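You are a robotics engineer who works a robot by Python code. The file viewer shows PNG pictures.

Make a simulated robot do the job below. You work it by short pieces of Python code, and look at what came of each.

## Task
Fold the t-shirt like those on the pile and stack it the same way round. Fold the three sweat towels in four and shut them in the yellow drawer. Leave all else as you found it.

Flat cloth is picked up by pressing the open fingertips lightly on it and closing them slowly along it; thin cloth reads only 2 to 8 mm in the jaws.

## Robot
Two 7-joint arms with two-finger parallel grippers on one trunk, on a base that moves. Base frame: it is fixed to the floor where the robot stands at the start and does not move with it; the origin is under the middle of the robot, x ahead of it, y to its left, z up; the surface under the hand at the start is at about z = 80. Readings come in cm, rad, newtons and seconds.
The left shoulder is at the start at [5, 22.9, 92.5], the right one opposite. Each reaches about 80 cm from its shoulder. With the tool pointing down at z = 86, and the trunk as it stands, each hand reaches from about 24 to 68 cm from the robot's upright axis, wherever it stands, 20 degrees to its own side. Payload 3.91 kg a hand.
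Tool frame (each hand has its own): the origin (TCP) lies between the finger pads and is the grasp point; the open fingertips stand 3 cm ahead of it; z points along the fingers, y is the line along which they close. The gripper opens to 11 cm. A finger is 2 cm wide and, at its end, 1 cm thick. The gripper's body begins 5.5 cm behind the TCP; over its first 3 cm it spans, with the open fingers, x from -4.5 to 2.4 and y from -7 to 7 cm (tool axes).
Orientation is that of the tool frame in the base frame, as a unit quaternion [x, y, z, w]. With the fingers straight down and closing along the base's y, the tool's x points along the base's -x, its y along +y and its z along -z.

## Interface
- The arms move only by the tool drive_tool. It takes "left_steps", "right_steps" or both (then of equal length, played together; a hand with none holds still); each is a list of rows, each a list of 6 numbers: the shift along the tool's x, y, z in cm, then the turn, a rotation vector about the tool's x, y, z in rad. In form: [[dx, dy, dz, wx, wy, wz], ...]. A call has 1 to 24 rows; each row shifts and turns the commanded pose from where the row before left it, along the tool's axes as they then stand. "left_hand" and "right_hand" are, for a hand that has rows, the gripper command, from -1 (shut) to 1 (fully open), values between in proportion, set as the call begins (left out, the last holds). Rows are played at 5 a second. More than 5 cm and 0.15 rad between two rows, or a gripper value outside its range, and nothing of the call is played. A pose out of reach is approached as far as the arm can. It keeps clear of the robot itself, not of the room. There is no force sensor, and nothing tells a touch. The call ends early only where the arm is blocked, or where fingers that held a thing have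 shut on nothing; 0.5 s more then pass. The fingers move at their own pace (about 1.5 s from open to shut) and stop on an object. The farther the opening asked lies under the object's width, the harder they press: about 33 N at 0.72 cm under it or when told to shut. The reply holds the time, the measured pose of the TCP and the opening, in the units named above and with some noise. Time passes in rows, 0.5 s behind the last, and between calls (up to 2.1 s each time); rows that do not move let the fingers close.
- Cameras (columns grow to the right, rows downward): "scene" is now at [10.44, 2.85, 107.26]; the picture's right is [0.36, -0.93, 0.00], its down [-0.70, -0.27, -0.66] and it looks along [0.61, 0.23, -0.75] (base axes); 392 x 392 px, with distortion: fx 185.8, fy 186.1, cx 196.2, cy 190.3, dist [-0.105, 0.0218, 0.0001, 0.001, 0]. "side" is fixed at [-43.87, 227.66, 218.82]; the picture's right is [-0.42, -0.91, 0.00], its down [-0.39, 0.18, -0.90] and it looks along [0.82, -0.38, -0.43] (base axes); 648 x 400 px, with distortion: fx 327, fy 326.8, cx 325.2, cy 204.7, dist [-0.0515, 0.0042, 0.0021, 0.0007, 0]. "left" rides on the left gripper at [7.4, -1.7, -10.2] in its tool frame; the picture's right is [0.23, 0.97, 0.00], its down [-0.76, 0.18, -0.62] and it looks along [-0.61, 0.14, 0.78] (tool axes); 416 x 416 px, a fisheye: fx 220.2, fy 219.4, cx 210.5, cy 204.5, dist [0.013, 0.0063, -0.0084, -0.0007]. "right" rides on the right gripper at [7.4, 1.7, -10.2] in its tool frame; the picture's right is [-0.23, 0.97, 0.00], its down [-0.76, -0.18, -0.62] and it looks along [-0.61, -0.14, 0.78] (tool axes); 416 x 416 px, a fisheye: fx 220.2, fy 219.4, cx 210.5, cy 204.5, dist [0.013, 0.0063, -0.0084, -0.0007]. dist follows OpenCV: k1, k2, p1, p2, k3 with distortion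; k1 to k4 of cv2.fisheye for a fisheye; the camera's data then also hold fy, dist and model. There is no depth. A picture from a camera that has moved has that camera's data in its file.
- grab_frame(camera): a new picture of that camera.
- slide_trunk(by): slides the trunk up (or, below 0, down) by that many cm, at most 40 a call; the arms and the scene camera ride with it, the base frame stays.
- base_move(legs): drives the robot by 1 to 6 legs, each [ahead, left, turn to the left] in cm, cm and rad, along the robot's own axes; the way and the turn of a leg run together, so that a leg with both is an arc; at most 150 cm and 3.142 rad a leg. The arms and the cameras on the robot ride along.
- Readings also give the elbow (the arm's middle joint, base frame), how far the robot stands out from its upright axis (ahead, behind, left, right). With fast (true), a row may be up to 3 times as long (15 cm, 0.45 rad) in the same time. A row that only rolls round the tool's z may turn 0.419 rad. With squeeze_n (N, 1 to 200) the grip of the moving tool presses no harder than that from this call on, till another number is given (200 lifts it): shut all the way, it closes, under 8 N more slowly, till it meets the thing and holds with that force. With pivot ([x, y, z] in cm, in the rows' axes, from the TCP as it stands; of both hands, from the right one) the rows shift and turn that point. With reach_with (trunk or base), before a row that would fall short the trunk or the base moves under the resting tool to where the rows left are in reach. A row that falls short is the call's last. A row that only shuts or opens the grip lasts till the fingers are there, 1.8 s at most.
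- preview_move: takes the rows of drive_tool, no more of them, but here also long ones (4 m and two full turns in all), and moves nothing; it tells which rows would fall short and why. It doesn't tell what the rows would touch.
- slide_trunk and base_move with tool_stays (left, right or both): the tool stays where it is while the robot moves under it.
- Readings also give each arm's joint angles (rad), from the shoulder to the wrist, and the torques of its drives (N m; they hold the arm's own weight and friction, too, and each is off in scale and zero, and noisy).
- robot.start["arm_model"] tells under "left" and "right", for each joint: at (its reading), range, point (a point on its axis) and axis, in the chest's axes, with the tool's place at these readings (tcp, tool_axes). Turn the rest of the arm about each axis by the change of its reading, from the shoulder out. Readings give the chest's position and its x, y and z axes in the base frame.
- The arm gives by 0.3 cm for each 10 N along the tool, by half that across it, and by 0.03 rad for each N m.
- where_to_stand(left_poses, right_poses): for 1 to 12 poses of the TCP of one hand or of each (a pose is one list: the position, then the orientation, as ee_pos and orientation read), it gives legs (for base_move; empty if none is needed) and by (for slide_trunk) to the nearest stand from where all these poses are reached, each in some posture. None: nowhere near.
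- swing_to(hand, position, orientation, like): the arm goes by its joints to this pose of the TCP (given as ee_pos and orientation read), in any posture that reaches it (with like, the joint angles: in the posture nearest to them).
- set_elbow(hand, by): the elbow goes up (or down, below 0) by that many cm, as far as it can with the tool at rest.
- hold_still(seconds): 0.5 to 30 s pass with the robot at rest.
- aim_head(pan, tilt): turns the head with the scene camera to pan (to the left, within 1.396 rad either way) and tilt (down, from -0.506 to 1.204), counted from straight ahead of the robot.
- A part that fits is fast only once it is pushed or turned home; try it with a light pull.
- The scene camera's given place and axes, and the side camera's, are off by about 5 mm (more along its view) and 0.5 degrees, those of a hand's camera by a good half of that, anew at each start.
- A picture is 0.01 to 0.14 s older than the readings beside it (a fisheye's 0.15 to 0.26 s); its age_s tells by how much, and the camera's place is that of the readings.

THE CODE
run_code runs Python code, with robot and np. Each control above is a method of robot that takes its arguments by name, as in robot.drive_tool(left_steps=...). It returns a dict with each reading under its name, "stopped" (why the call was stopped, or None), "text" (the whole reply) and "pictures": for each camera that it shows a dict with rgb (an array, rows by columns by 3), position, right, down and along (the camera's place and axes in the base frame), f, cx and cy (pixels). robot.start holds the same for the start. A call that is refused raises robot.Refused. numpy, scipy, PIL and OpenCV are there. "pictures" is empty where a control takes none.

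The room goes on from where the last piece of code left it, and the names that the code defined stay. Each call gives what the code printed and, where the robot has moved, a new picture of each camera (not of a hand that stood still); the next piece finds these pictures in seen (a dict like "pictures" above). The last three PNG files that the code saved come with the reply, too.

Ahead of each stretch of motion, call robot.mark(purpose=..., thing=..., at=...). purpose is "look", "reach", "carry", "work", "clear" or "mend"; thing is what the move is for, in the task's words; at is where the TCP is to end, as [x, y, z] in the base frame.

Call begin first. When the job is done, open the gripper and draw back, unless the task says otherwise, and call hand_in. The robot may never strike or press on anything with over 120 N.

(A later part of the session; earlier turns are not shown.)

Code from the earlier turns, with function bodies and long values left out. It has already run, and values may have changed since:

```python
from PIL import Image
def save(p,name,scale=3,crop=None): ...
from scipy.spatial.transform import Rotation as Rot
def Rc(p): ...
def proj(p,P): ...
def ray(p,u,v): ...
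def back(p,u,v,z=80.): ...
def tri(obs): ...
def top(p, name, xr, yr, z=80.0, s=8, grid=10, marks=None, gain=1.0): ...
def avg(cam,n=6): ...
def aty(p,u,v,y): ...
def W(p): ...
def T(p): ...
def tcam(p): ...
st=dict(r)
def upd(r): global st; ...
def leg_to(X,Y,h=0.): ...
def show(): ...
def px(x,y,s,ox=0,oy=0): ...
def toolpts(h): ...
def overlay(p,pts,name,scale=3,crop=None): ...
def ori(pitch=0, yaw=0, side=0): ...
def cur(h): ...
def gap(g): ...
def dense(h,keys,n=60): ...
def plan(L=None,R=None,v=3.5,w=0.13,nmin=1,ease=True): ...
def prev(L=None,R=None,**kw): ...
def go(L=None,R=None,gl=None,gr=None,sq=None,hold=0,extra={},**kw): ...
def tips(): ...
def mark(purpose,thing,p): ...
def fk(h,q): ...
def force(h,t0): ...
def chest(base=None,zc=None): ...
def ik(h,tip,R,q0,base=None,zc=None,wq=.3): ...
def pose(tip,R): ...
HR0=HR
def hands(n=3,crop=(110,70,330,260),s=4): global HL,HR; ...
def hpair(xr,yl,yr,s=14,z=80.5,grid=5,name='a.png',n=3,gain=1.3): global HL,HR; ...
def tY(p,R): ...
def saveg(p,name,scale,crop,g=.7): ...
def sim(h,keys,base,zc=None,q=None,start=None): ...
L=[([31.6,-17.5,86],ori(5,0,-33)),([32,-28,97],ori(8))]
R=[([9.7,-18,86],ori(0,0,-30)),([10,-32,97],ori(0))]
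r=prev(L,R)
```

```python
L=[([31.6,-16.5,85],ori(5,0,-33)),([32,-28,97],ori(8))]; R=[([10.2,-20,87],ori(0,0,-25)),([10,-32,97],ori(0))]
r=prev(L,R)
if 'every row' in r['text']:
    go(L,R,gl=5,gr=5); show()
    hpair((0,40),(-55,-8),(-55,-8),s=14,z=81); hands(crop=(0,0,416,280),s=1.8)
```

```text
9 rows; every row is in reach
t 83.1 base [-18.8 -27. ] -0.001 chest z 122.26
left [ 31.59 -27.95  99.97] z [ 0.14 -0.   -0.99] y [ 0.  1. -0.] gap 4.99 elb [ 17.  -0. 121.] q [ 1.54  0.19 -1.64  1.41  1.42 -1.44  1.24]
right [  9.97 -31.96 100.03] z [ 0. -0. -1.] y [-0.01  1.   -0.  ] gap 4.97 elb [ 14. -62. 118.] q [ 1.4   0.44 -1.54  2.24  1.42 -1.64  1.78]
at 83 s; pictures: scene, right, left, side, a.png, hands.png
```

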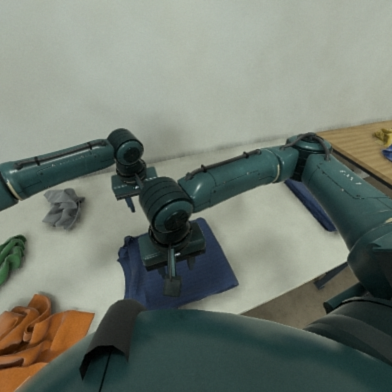

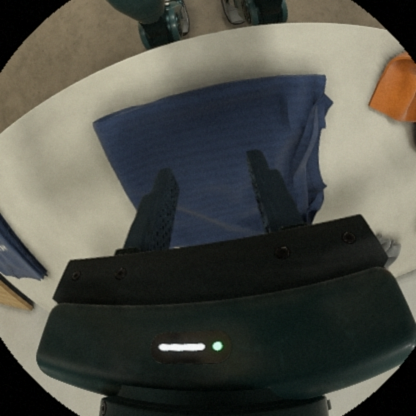

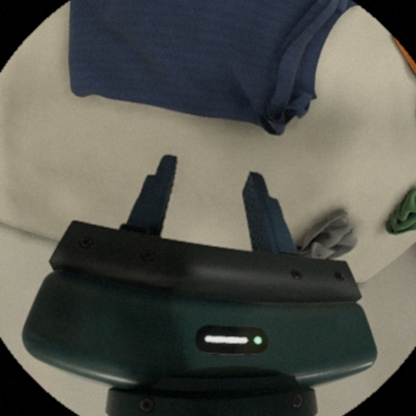

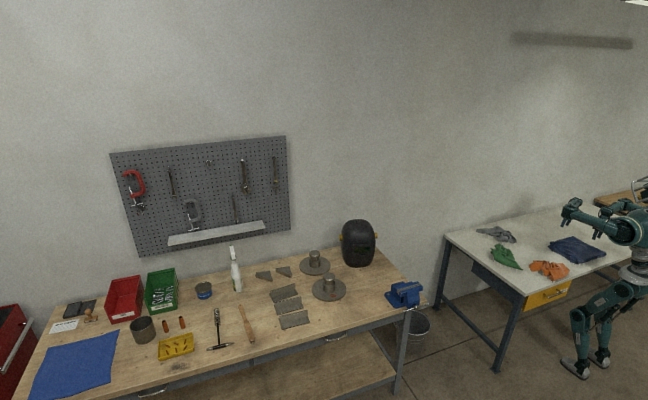

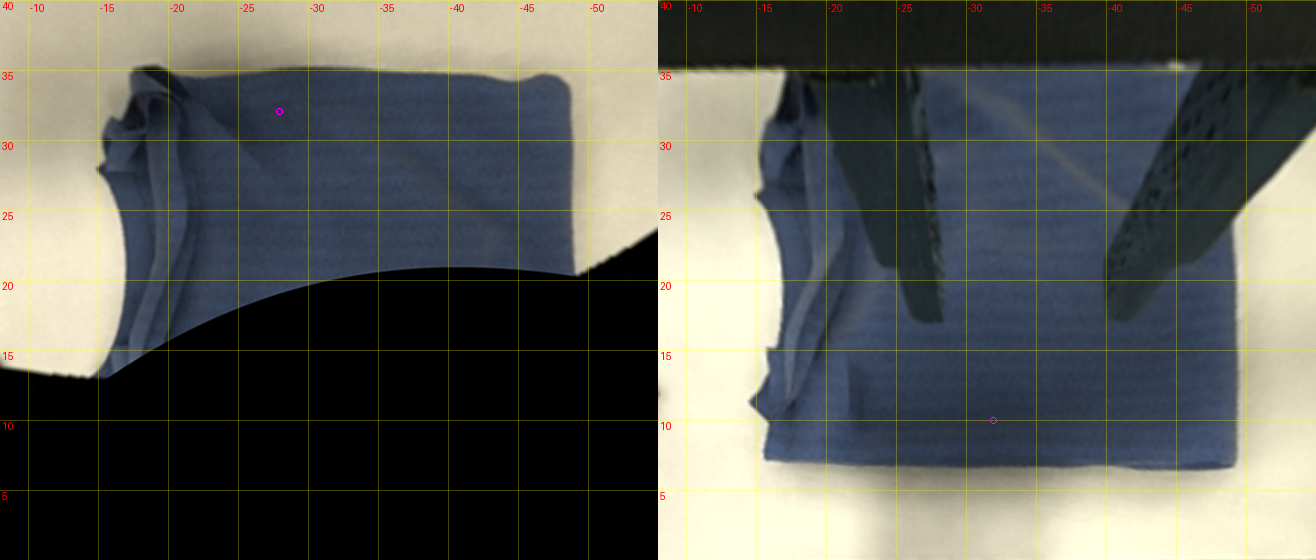

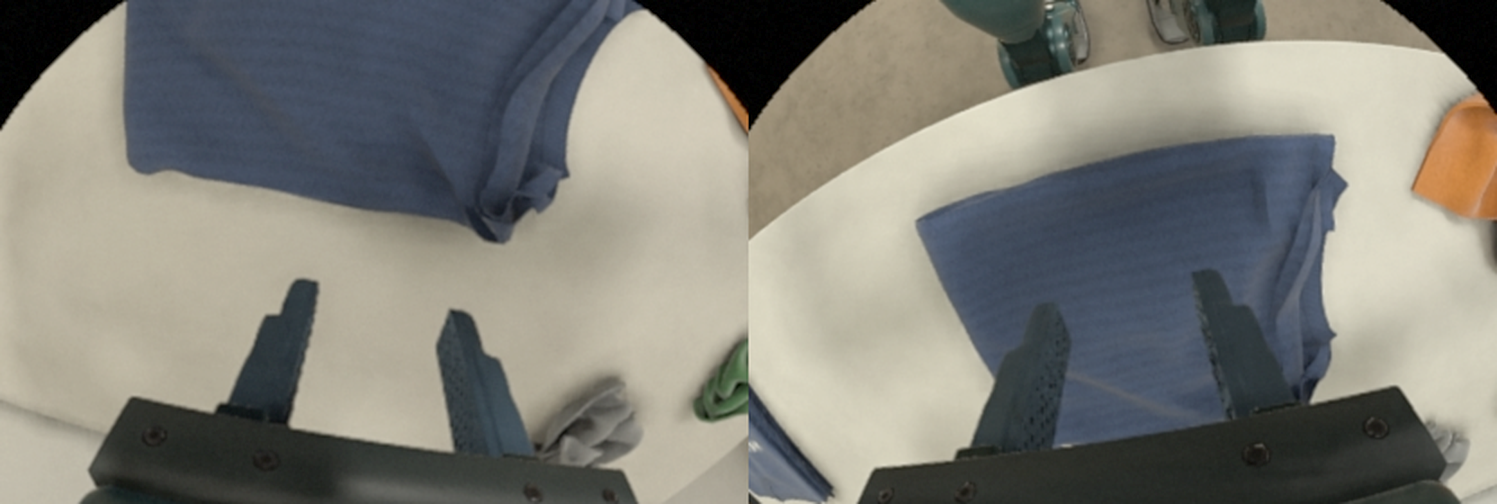

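```python
mark("reach","t-shirt fold",[10,-47.5,86])
upd(robot.base_move(legs=[leg_to(-19.5,-40)]))
L=[([30.5,-46.5,90],ori(8)),([30.3,-47.3,84.5],ori(8,0,3))]; R=[([10,-47,90],ori(0)),([10,-47.4,84.5],ori(0,0,3))]
r=prev(L,R)
if 'every row' in r['text']:
    go(L,R,gl=4.5,gr=4.5); show(); tips()
    hpair((3,39),(-58,-36),(-58,-36),s=25,z=80.7,grid=2); hands(s=3)
top(HR0,'b.png',(0,52),(-128,-84),s=16,z=82.5,grid=2,gain=1.3)
```

```text
6 rows; every row is in reach
t 86.3 base [-19.8 -40.3] 0.002 chest z 122.25
left [ 29.84 -47.41  87.46] z [ 0.14  0.05 -0.99] y [0.   1.   0.05] gap 4.49 elb [ 15. -22. 115.] q [ 1.33 -0.09 -1.78  1.06  1.29 -1.3   1.24]
right [  9.99 -47.52  87.5 ] z [ 0.    0.05 -1.  ] y [-0.    1.    0.05] gap 4.46 elb [ 10. -78. 111.] q [ 1.17  0.57 -1.74  2.14  1.06 -1.39  1.63]
left tip [ 30.25 -47.26  84.49] z [ 0.14  0.05 -0.99] y [0.   1.   0.05] gap 4.49 tq [14.54, -0.72, 4.59, 0.88, -0.13, -0.04, 0.05]
right tip [  9.99 -47.37  84.5 ] z [ 0.    0.05 -1.  ] y [-0.    1.    0.05] gap 4.46 tq [9.49, 0.69, 5.23, 2.46, 0.1, 0.15, -0.04]
at 86 s; pictures: scene, right, left, side, a.png, hands.png, b.png
```

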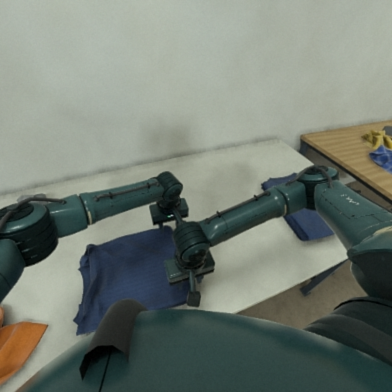

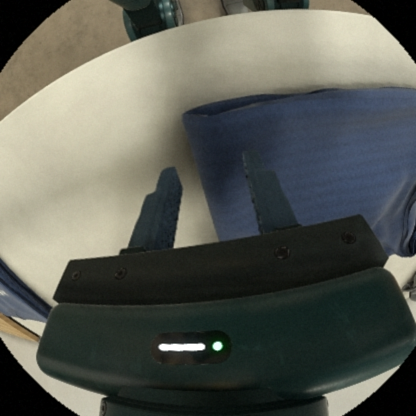

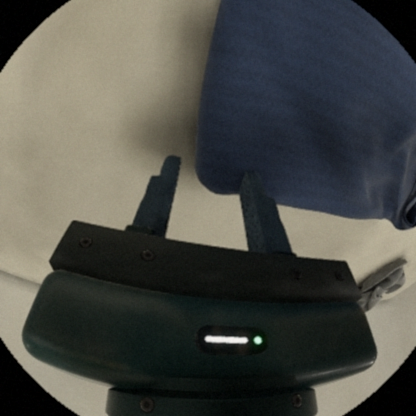

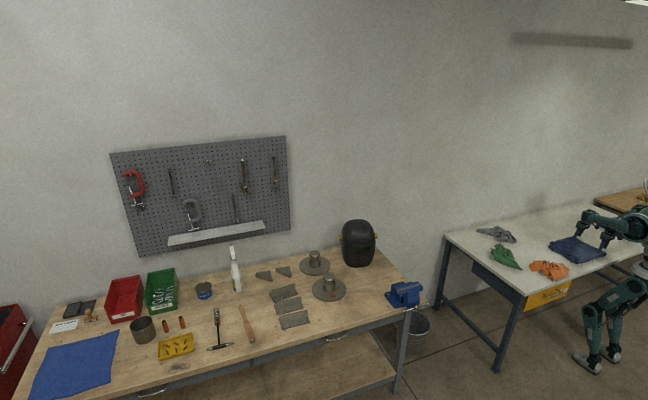

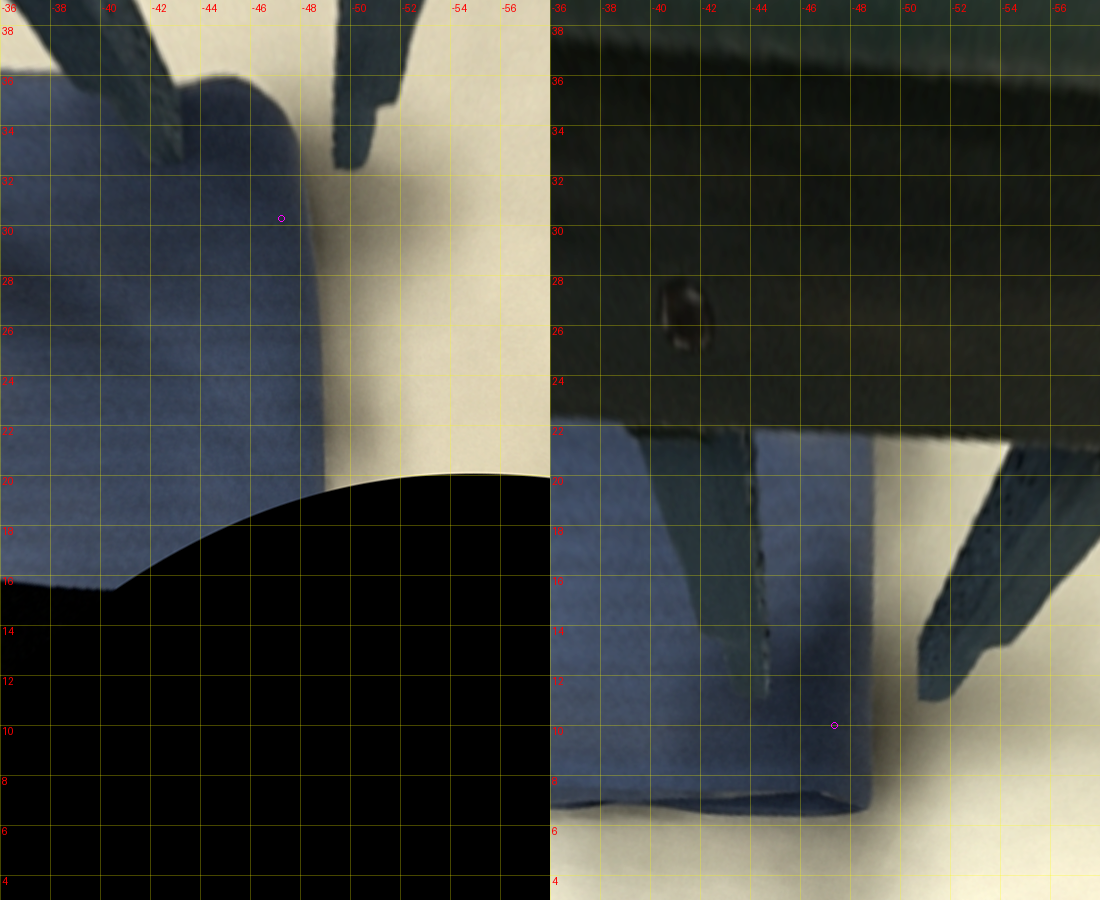

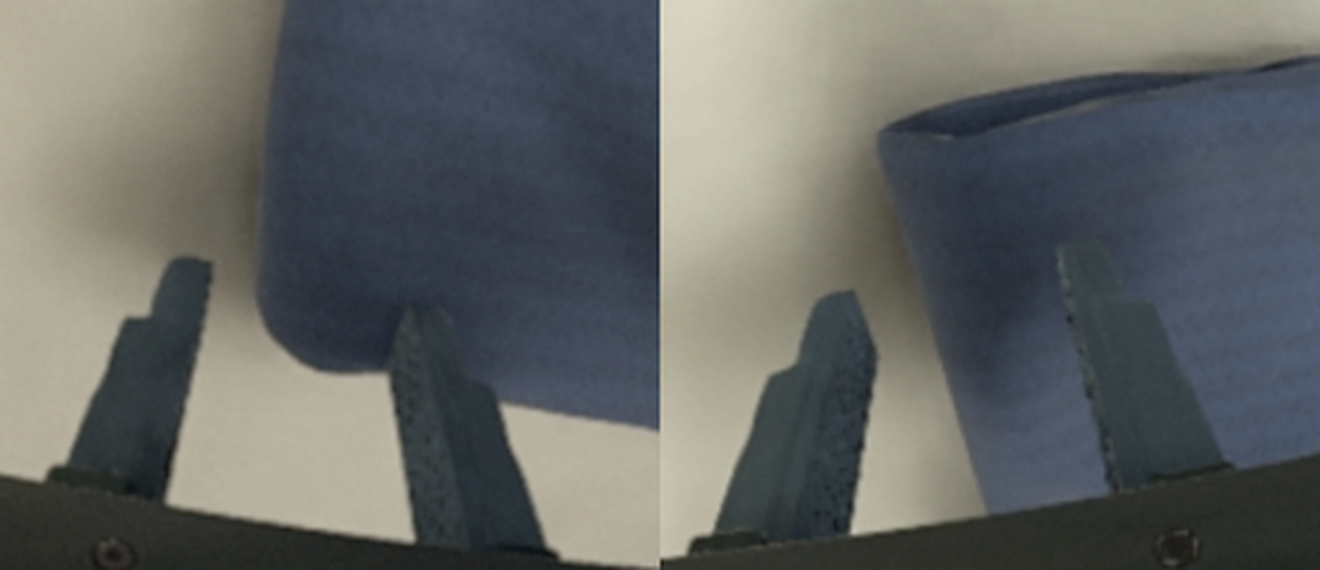

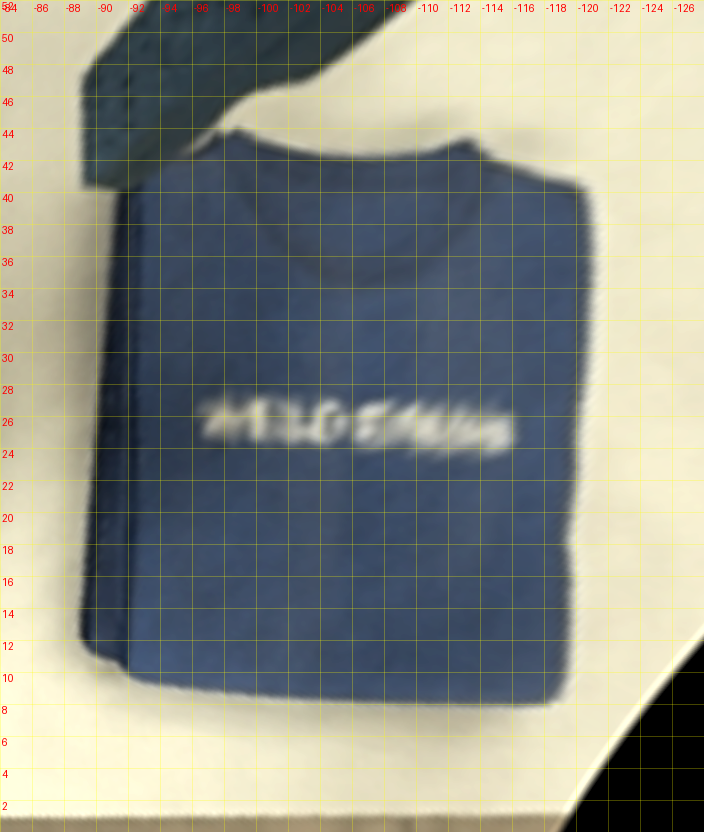

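```python
t0={h:st[h+'_joint torques'] for h in ('left','right')}
go([([30.5,-46.8,80.45],ori(8,0,8))],[([10,-47.0,80.15],ori(0,0,8))],v=1.2); tips(); print(force('left',t0['left']),force('right',t0['right']))
hands(s=3); Image.open('hands.png').save('a.png')
mark("carry","folded t-shirt",[10,-46,83])
rows=[[0,.2,0.03,0,0,0]]*6+[[0]*6]*4
upd(robot.drive_tool(left_steps=rows,right_steps=rows,left_hand=-1,right_hand=-1,squeeze_n=7.5)); tips()
hands(s=3)
```

```text
left tip [ 30.48 -46.81  80.62] z [ 0.14  0.14 -0.98] y [-0.01  0.99  0.14] gap 4.49 tq [13.09, -1.71, 2.84, 0.46, -0.05, -0.13, 0.06]
right tip [  9.97 -46.97  80.41] z [ 0.    0.14 -0.99] y [0.   0.99 0.14] gap 4.46 tq [8.1, 0.87, 3.13, 2.03, 0.0, 0.09, -0.02]
[-0.2  0.9  4.1] [1.1 0.1 5. ]
left tip [ 30.48 -45.73  80.74] z [ 0.14  0.13 -0.98] y [-0.    0.99  0.13] gap 1.89 tq [11.89, 0.0, 2.3, 0.18, -0.19, -0.1, -0.02]
right tip [ 10.02 -45.62  80.49] z [-0.    0.15 -0.99] y [-0.01  0.99  0.15] gap 2.14 tq [7.2, 1.57, 1.7, 1.17, 0.1, -0.24, -0.03]
at 90 s; pictures: scene, right, left, side, a.png, hands.png
```

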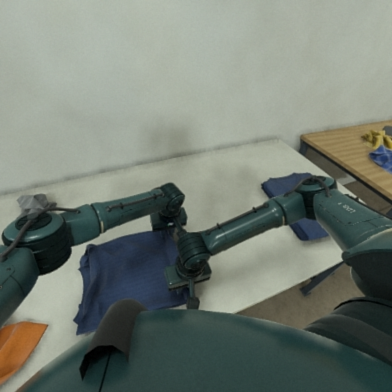

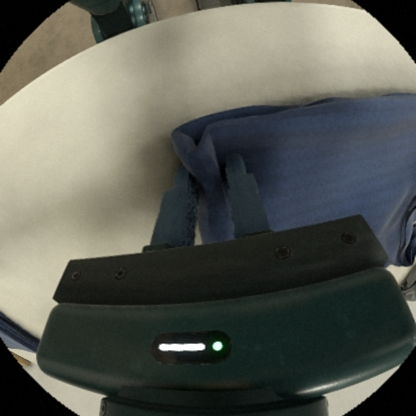

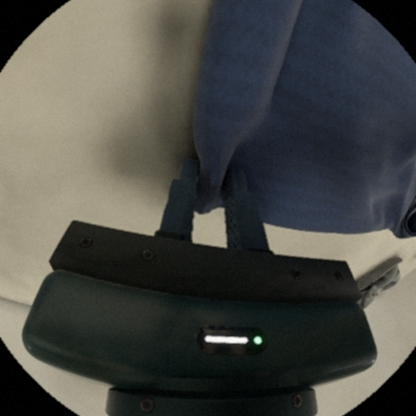

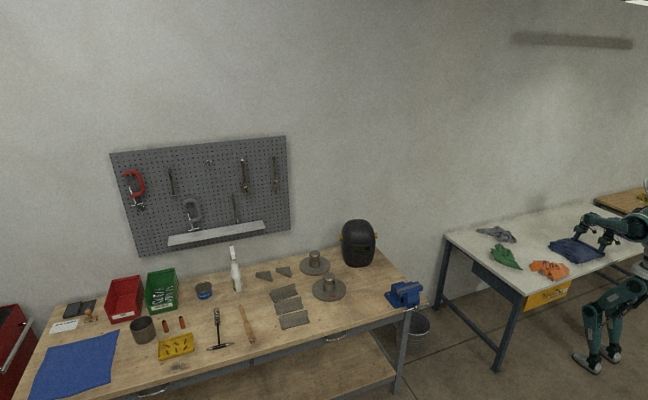

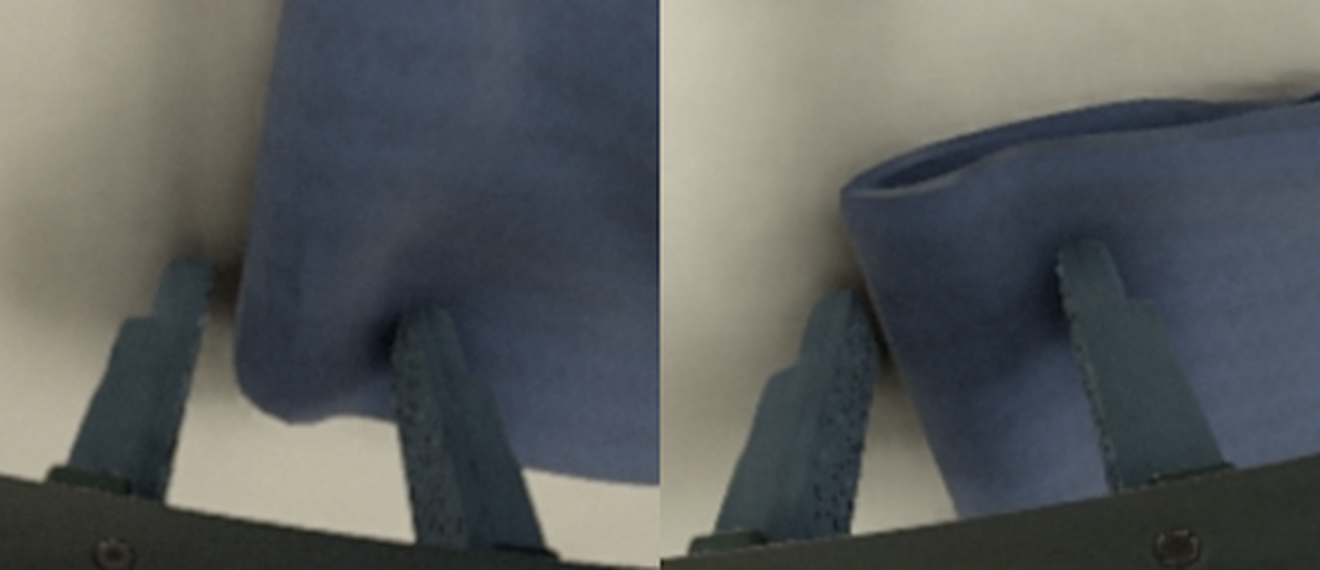

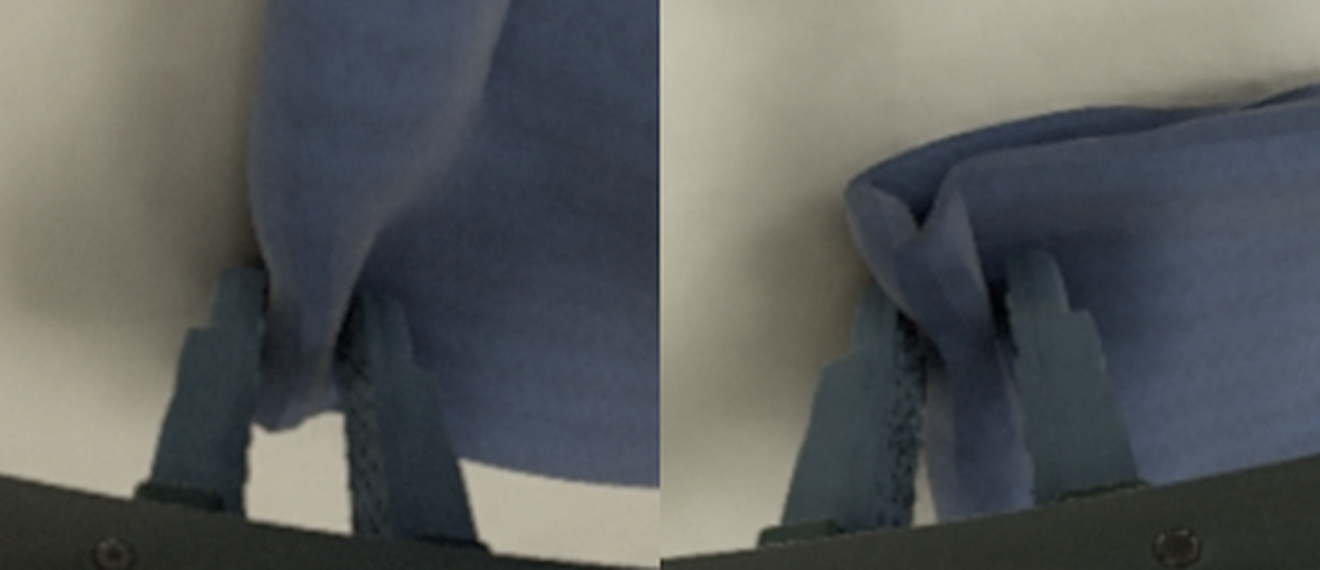

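```python
rows=[[0,.1,0,0,0,0]]*4
upd(robot.drive_tool(left_steps=rows,right_steps=rows,left_hand=-1,right_hand=-1,squeeze_n=28)); tips()
hands(s=3)
def pair(c,ang,sep,tilt,pl=0):
    # two hands on a line through c; ang 0: left hand far, 90: left hand to the left. tilt leans the fingers to the print side
    d=np.array([np.cos(np.radians(ang)),np.sin(np.radians(ang)),0]); c=np.asarray(c,float)
    return (c+d*sep/2,ori(pl,ang,0) if tilt==0 else Rot.from_euler('z',ang,degrees=True).as_matrix()@ori(pl,0,-tilt)),(c-d*sep/2,Rot.from_euler('z',ang,degrees=True).as_matrix()@ori(0,0,-tilt))
K=[pair([20.3,-44,88],0,20.6,0,6),pair([21,-40,98],0,20.6,0,4),pair([24,-37,107],12,20.6,5),pair([29,-38,115],50,20.6,25),pair([33,-40,121],90,20.6,45)]
L=[k[0] for k in K]; R=[k[1] for k in K]
r=prev(L,R,v=3.2,w=.12)
sim('left',L,None); sim('right',R,None)
```

```text
left tip [ 30.42 -45.33  80.96] z [ 0.14  0.13 -0.98] y [0.   0.99 0.14] gap 0.69 tq [11.56, 0.63, 2.01, -0.15, -0.31, 0.01, 0.05]
right tip [ 10.16 -45.33  80.62] z [ 0.01  0.14 -0.99] y [-0.    0.99  0.14] gap 0.78 tq [5.6, 0.89, 1.33, 2.49, 0.71, -0.15, -0.07]
23 rows; every row is in reach
  left [ 31. -44.  88.] [ 1.38  0.05 -1.7   1.22  1.33 -1.34  1.21] 0.0 0.0 elb [ 16. -17. 116.]
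  left [ 31. -40.  98.] [ 1.53  0.19 -1.59  1.35  1.48 -1.51  1.16] 0.0 0.0 elb [ 16. -13. 121.]
  left [ 34. -35. 107.] [ 1.64  0.3  -1.47  1.27  1.63 -1.63  1.18] 0.0 0.0 elb [ 15. -10. 125.]
  left [ 36. -30. 115.] [ 1.69  0.6  -1.33  1.58  1.55 -1.46  1.86] 0.0 0.0 elb [ 11.  -1. 126.]
  left [ 33. -30. 121.] [ 1.76  0.58 -1.3   1.95  1.08 -1.67  2.84] 0.0 0.0 elb [ 11.  -2. 128.]
  right [ 10. -44.  88.] [ 1.24  0.42 -1.69  2.11  1.18 -1.51  1.72] 0.0 0.0 elb [ 13. -74. 112.]
  right [ 11. -40.  98.] [ 1.41  0.28 -1.5   2.08  1.44 -1.67  1.79] 0.0 0.0 elb [ 15. -70. 117.]
  right [ 14. -39. 107.] [ 1.58  0.18 -1.36  1.9   1.65 -1.85  1.51] 0.0 0.0 elb [ 16. -67. 123.]
  right [ 22. -46. 115.] [ 1.87  0.29 -1.47  1.85  1.55 -1.95  0.64] 0.0 0.0 elb [ 14. -70. 131.]
  right [ 33. -50. 121.] [ 1.94  0.61 -1.51  1.95  1.19 -1.53 -0.23] 0.0 0.0 elb [ 10. -79. 132.]
at 92 s; pictures: scene, right, left, side, hands.png
```

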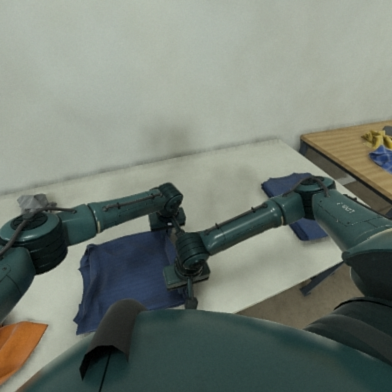

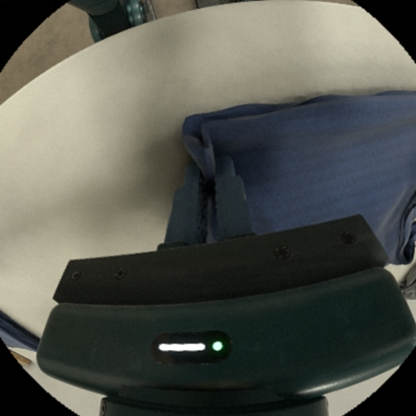

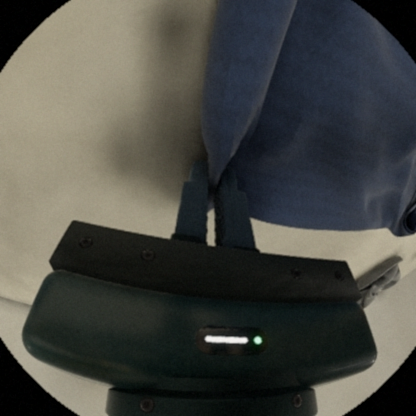

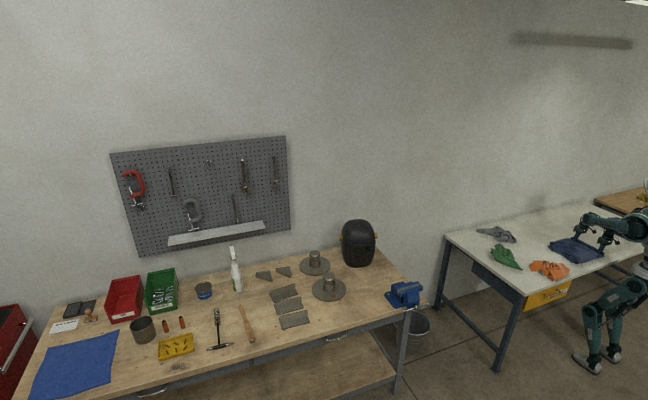

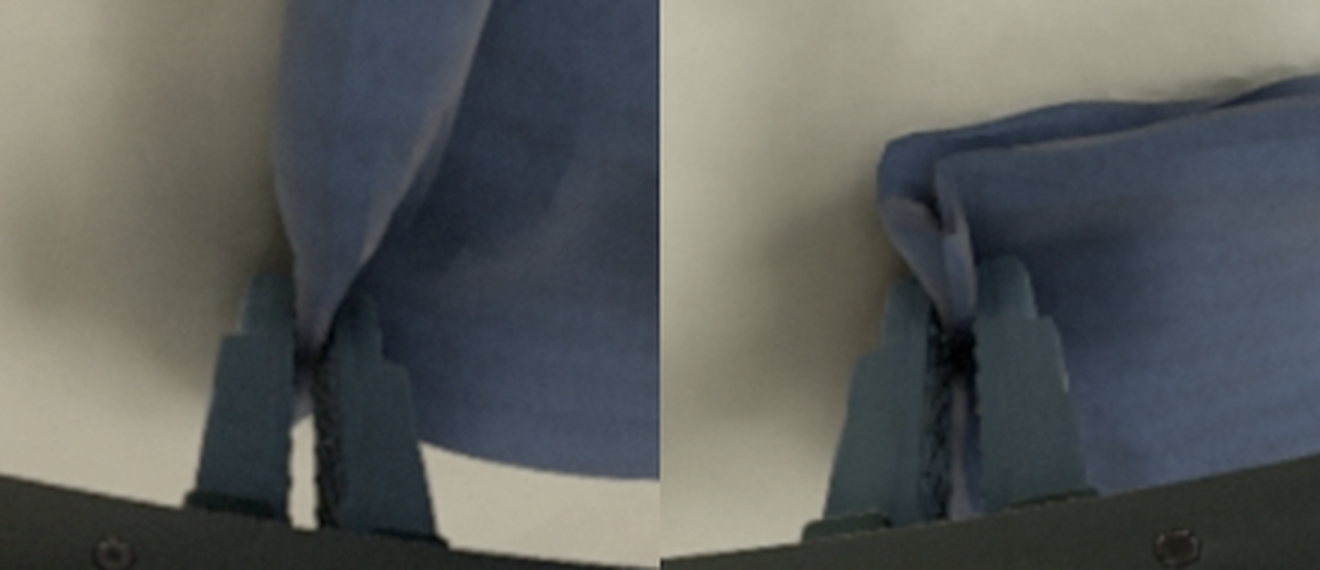

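```python
for b in [(-28,-106.5,0),(-28,-112,0),(-26,-112,0.2),(-28,-100,0)]:
    print(b)
    ql=np.array([1.76,0.58,-1.3,1.95,1.08,-1.67,2.84]); qr=np.array([1.94,0.61,-1.51,1.95,1.19,-1.53,-0.23])
    KK=[pair([42,-107,118],87,20.6,45),pair([27,-106.5,100],87,20.6,45),pair([12,-106,85],87,20.6,45)]
    sim('left',[k[0] for k in KK],b,q=ql); sim('right',[k[1] for k in KK],b,q=qr)
```

```text
(-28, -106.5, 0)
  left [ 43. -97. 118.] [ 1.68  0.34 -1.37  1.19  1.01 -1.28  2.39] 0.0 0.0 elb [  7. -75. 126.]
  left [ 28. -96. 100.] [ 1.33  0.63 -1.51  1.95  0.6  -1.35  2.92] 0.0 0.0 elb [  2. -67. 116.]
  left [ 13. -96.  85.] [ 0.54  0.68 -1.35  2.19 -0.1  -1.44  2.94] 0.0 0.0 elb [-10. -66. 101.]
  right [  41. -117.  118.] [ 1.81  0.36 -1.59  1.25  1.11 -1.25 -0.56] 0.0 0.0 elb [   6. -138.  129.]
  right [  26. -117.  100.] [ 1.52  0.58 -1.73  1.97  0.66 -1.38  0.03] 0.0 0.0 elb [   4. -145.  120.]
  right [  11. -116.   85.] [ 1.14  0.53 -2.    2.17  0.13 -1.59  0.41] 0.0 0.0 elb [   2. -143.  110.]
(-28, -112, 0)
  left [ 43. -97. 118.] [ 1.66  0.47 -1.35  1.25  1.04 -1.26  2.32] 0.0 0.0 elb [  5. -77. 125.]
  left [ 28. -96. 100.] [ 1.3   0.8  -1.47  2.01  0.62 -1.27  2.83] 0.0 0.0 elb [ -1. -68. 116.]
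  left [ 13. -96.  85.] [ 0.49  0.88 -1.29  2.25 -0.07 -1.3   2.94] 0.0 0.0 elb [-12. -67. 104.]
  right [  41. -117.  118.] [ 1.81  0.21 -1.59  1.14  1.1  -1.27 -0.51] 0.0 0.0 elb [   7. -139.  129.]
  right [  26. -117.  100.] [ 1.54  0.4  -1.75  1.87  0.69 -1.42  0.1 ] 0.0 0.0 elb [   6. -145.  121.]
  right [  11. -116.   85.] [ 1.18  0.31 -2.02  2.07  0.24 -1.65  0.49] 0.0 0.0 elb [   4. -143.  110.]
(-26, -112, 0.2)
  left [ 43. -97. 118.] [ 1.67  0.19 -1.34  1.08  1.07 -1.2   2.25] 0.0 0.0 elb [  4. -79. 126.]
  left [ 28. -96. 100.] [ 1.3   0.55 -1.47  1.9   0.62 -1.25  2.76] 0.0 0.0 elb [ -3. -69. 115.]
  left [ 13. -96.  85.] [ 0.75  0.72 -1.55  2.17 -0.   -1.28  2.94] 0.0 0.0 elb [-13. -67. 104.]
  right [  41. -117.  118.] [ 1.85  0.57 -1.61  1.51  1.06 -1.4  -0.35] 0.0 0.0 elb [  12. -143.  130.]
  right [  26. -117.  100.] [ 1.55  0.66 -1.78  2.12  0.66 -1.55  0.24] 0.0 0.0 elb [  12. -145.  121.]
  right [  11. -116.   85.] [ 1.13  0.45 -2.06  2.22  0.2  -1.82  0.65] 0.0 0.0 elb [  11. -140.  109.]
(-28, -100, 0)
  left [ 43. -97. 118.] [ 1.7   0.16 -1.39  1.06  0.99 -1.28  2.45] 0.0 0.0 elb [  8. -74. 127.]
  left [ 28. -96. 100.] [ 1.29  0.42 -1.46  1.84  0.55 -1.45  2.94] 0.0 0.0 elb [  5. -66. 114.]
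  left [ 13. -96.  85.] [ 0.57  0.46 -1.39  2.08 -0.13 -1.56  2.94] 0.0 0.0 elb [ -7. -65.  98.]
  right [  41. -117.  118.] [ 1.8   0.52 -1.58  1.32  1.13 -1.22 -0.64] 0.0 0.0 elb [   4. -137.  129.]
  right [  26. -117.  100.] [ 1.49  0.79 -1.7   2.04  0.64 -1.29 -0.08] 0.0 0.0 elb [   0. -144.  120.]
  right [  11. -116.   85.] [ 1.07  0.8  -1.96  2.26  0.01 -1.46  0.3 ] 0.0 0.0 elb [  -3. -144.  111.]
at 92 s; pictures: none, as the robot has not moved
```

```python
def pair2(c,ang,sep,tilt,lag=0,pl=0):
    d=np.array([np.cos(np.radians(ang)),np.sin(np.radians(ang)),0]); c=np.asarray(c,float); Z=Rot.from_euler('z',ang,degrees=True).as_matrix()
    B=Z@ori(0,0,-tilt); Bl=Z@ori(pl,0,-tilt)@Rot.from_euler('z',lag,degrees=True).as_matrix()
    return (c+d*sep/2,Bl),(c-d*sep/2,B)
mark("carry","folded t-shirt",[40,-107,122])
K=[pair2([20.3,-44,88],0,20.5,0,0,6),pair2([21,-40,98],0,20.5,0,0,4),pair2([24,-37,107],12,20.5,5),pair2([30,-38,115],50,20.5,25,4),pair2([36,-40,122],87,20.5,45,10)]
L=[k[0] for k in K]; R=[k[1] for k in K]
print(L[-1][1].round(2),R[-1][1].round(2))
r=prev(L,R,v=3.2,w=.12)
if 'every row' in r['text']:
    go(L,R,v=3.2,w=.12); show(); tips()
    C=tcam(avg('scene',4)); save(C,'a.png',3); S=tcam(avg('side',6)); save(S,'b.png',7,(500,170,648,290))
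```

```text
[[-0.17 -0.69  0.71]
 [-0.98  0.21 -0.04]
 [-0.12 -0.7  -0.71]] [[-0.05 -0.71  0.71]
 [-1.    0.04 -0.04]
 [ 0.   -0.71 -0.71]]
23 rows; every row is in reach
t 96.5 base [-19.8 -40.3] 0.002 chest z 122.21
left [ 34.66 -29.71 123.69] z [ 0.71 -0.03 -0.71] y [-0.69  0.21 -0.7 ] gap 0.64 elb [ 11.  -2. 130.] q [ 1.86  0.59 -1.44  1.82  1.15 -1.5   2.58]
right [ 33.59 -49.92 123.53] z [ 0.7  -0.04 -0.71] y [-0.71  0.03 -0.7 ] gap 0.69 elb [  9. -77. 136.] q [ 2.08  0.54 -1.7   1.82  1.27 -1.41 -0.21]
left tip [ 36.78 -29.81 121.57] z [ 0.71 -0.03 -0.71] y [-0.69  0.21 -0.7 ] gap 0.64 tq [13.5, 0.86, 5.59, -2.12, -0.92, -0.14, 0.09]
right tip [ 35.69 -50.03 121.39] z [ 0.7  -0.04 -0.71] y [-0.71  0.03 -0.7 ] gap 0.69 tq [11.91, 1.18, 5.5, -2.78, -0.97, -0.24, -0.07]
at 98 s; pictures: scene, right, left, side, a.png, b.png
```

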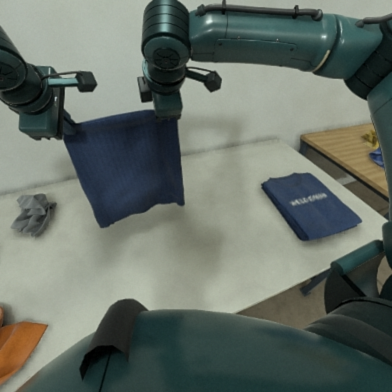

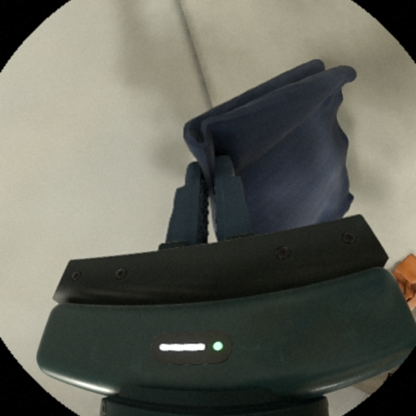

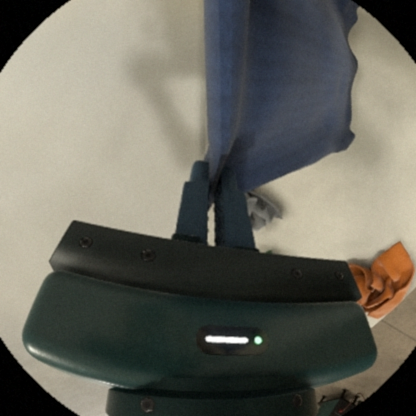

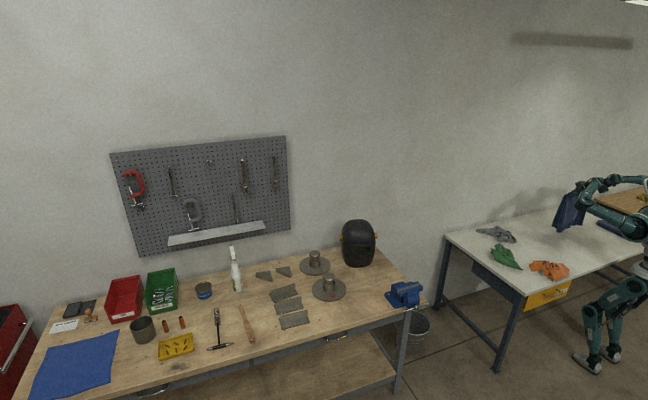

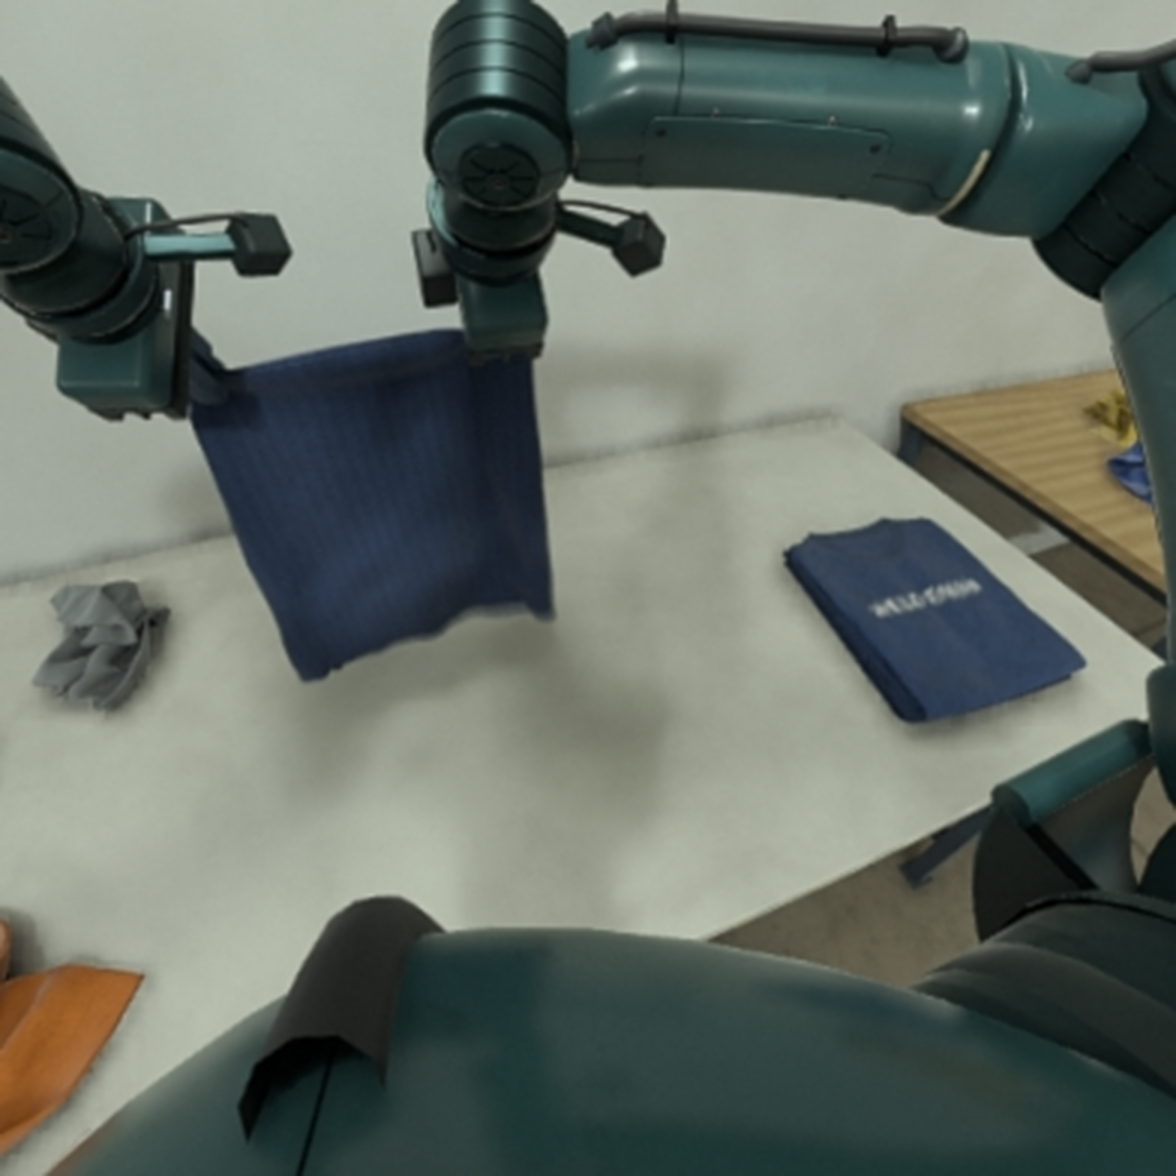

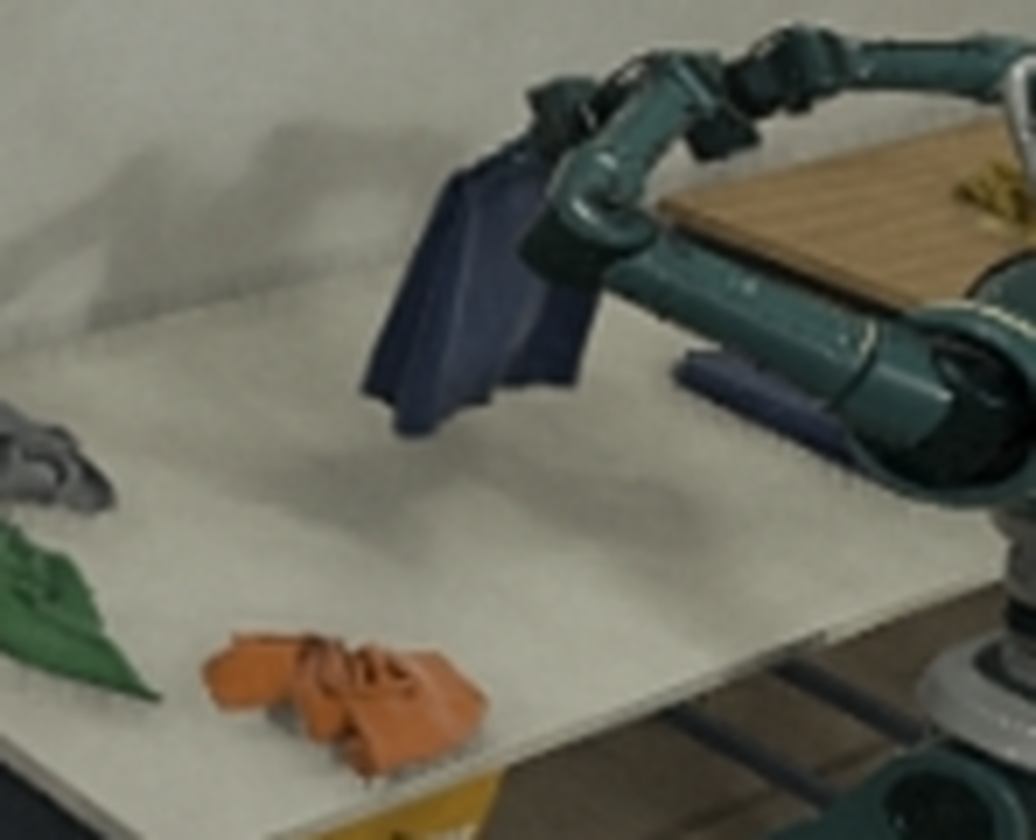

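```python
upd(robot.base_move(legs=[leg_to(-26,-106.5)])); show(); tips()
C=tcam(avg('scene',6)); top(C,'a.png',(0,60),(-135,-80),s=16,gain=1.4,grid=5,z=82.5); HL=tcam(avg('left',3)); HR=tcam(avg('right',3)); save(HR,'b.png',2.5); save(HL,'c.png',2.5)
```

```text
t 105.0 base [ -26.4 -105.3] -0.007 chest z 122.21
left [ 27.93 -94.94 123.71] z [ 0.71 -0.03 -0.71] y [-0.69  0.21 -0.7 ] gap 0.64 elb [  4. -67. 130.] q [ 1.86  0.59 -1.44  1.82  1.15 -1.5   2.57]
right [  26.83 -115.17  123.51] z [ 0.7  -0.04 -0.71] y [-0.71  0.03 -0.7 ] gap 0.69 elb [   3. -142.  136.] q [ 2.08  0.53 -1.7   1.82  1.27 -1.41 -0.2 ]
left tip [ 30.05 -95.04 121.59] z [ 0.71 -0.03 -0.71] y [-0.69  0.21 -0.7 ] gap 0.64 tq [13.21, 1.26, 5.88, -1.94, -0.86, -0.04, 0.07]
right tip [  28.93 -115.28  121.37] z [ 0.7  -0.04 -0.71] y [-0.71  0.03 -0.7 ] gap 0.69 tq [12.81, 0.8, 5.63, -2.99, -0.9, -0.3, -0.04]
at 106 s; pictures: scene, right, left, side, a.png, b.png, c.png
```

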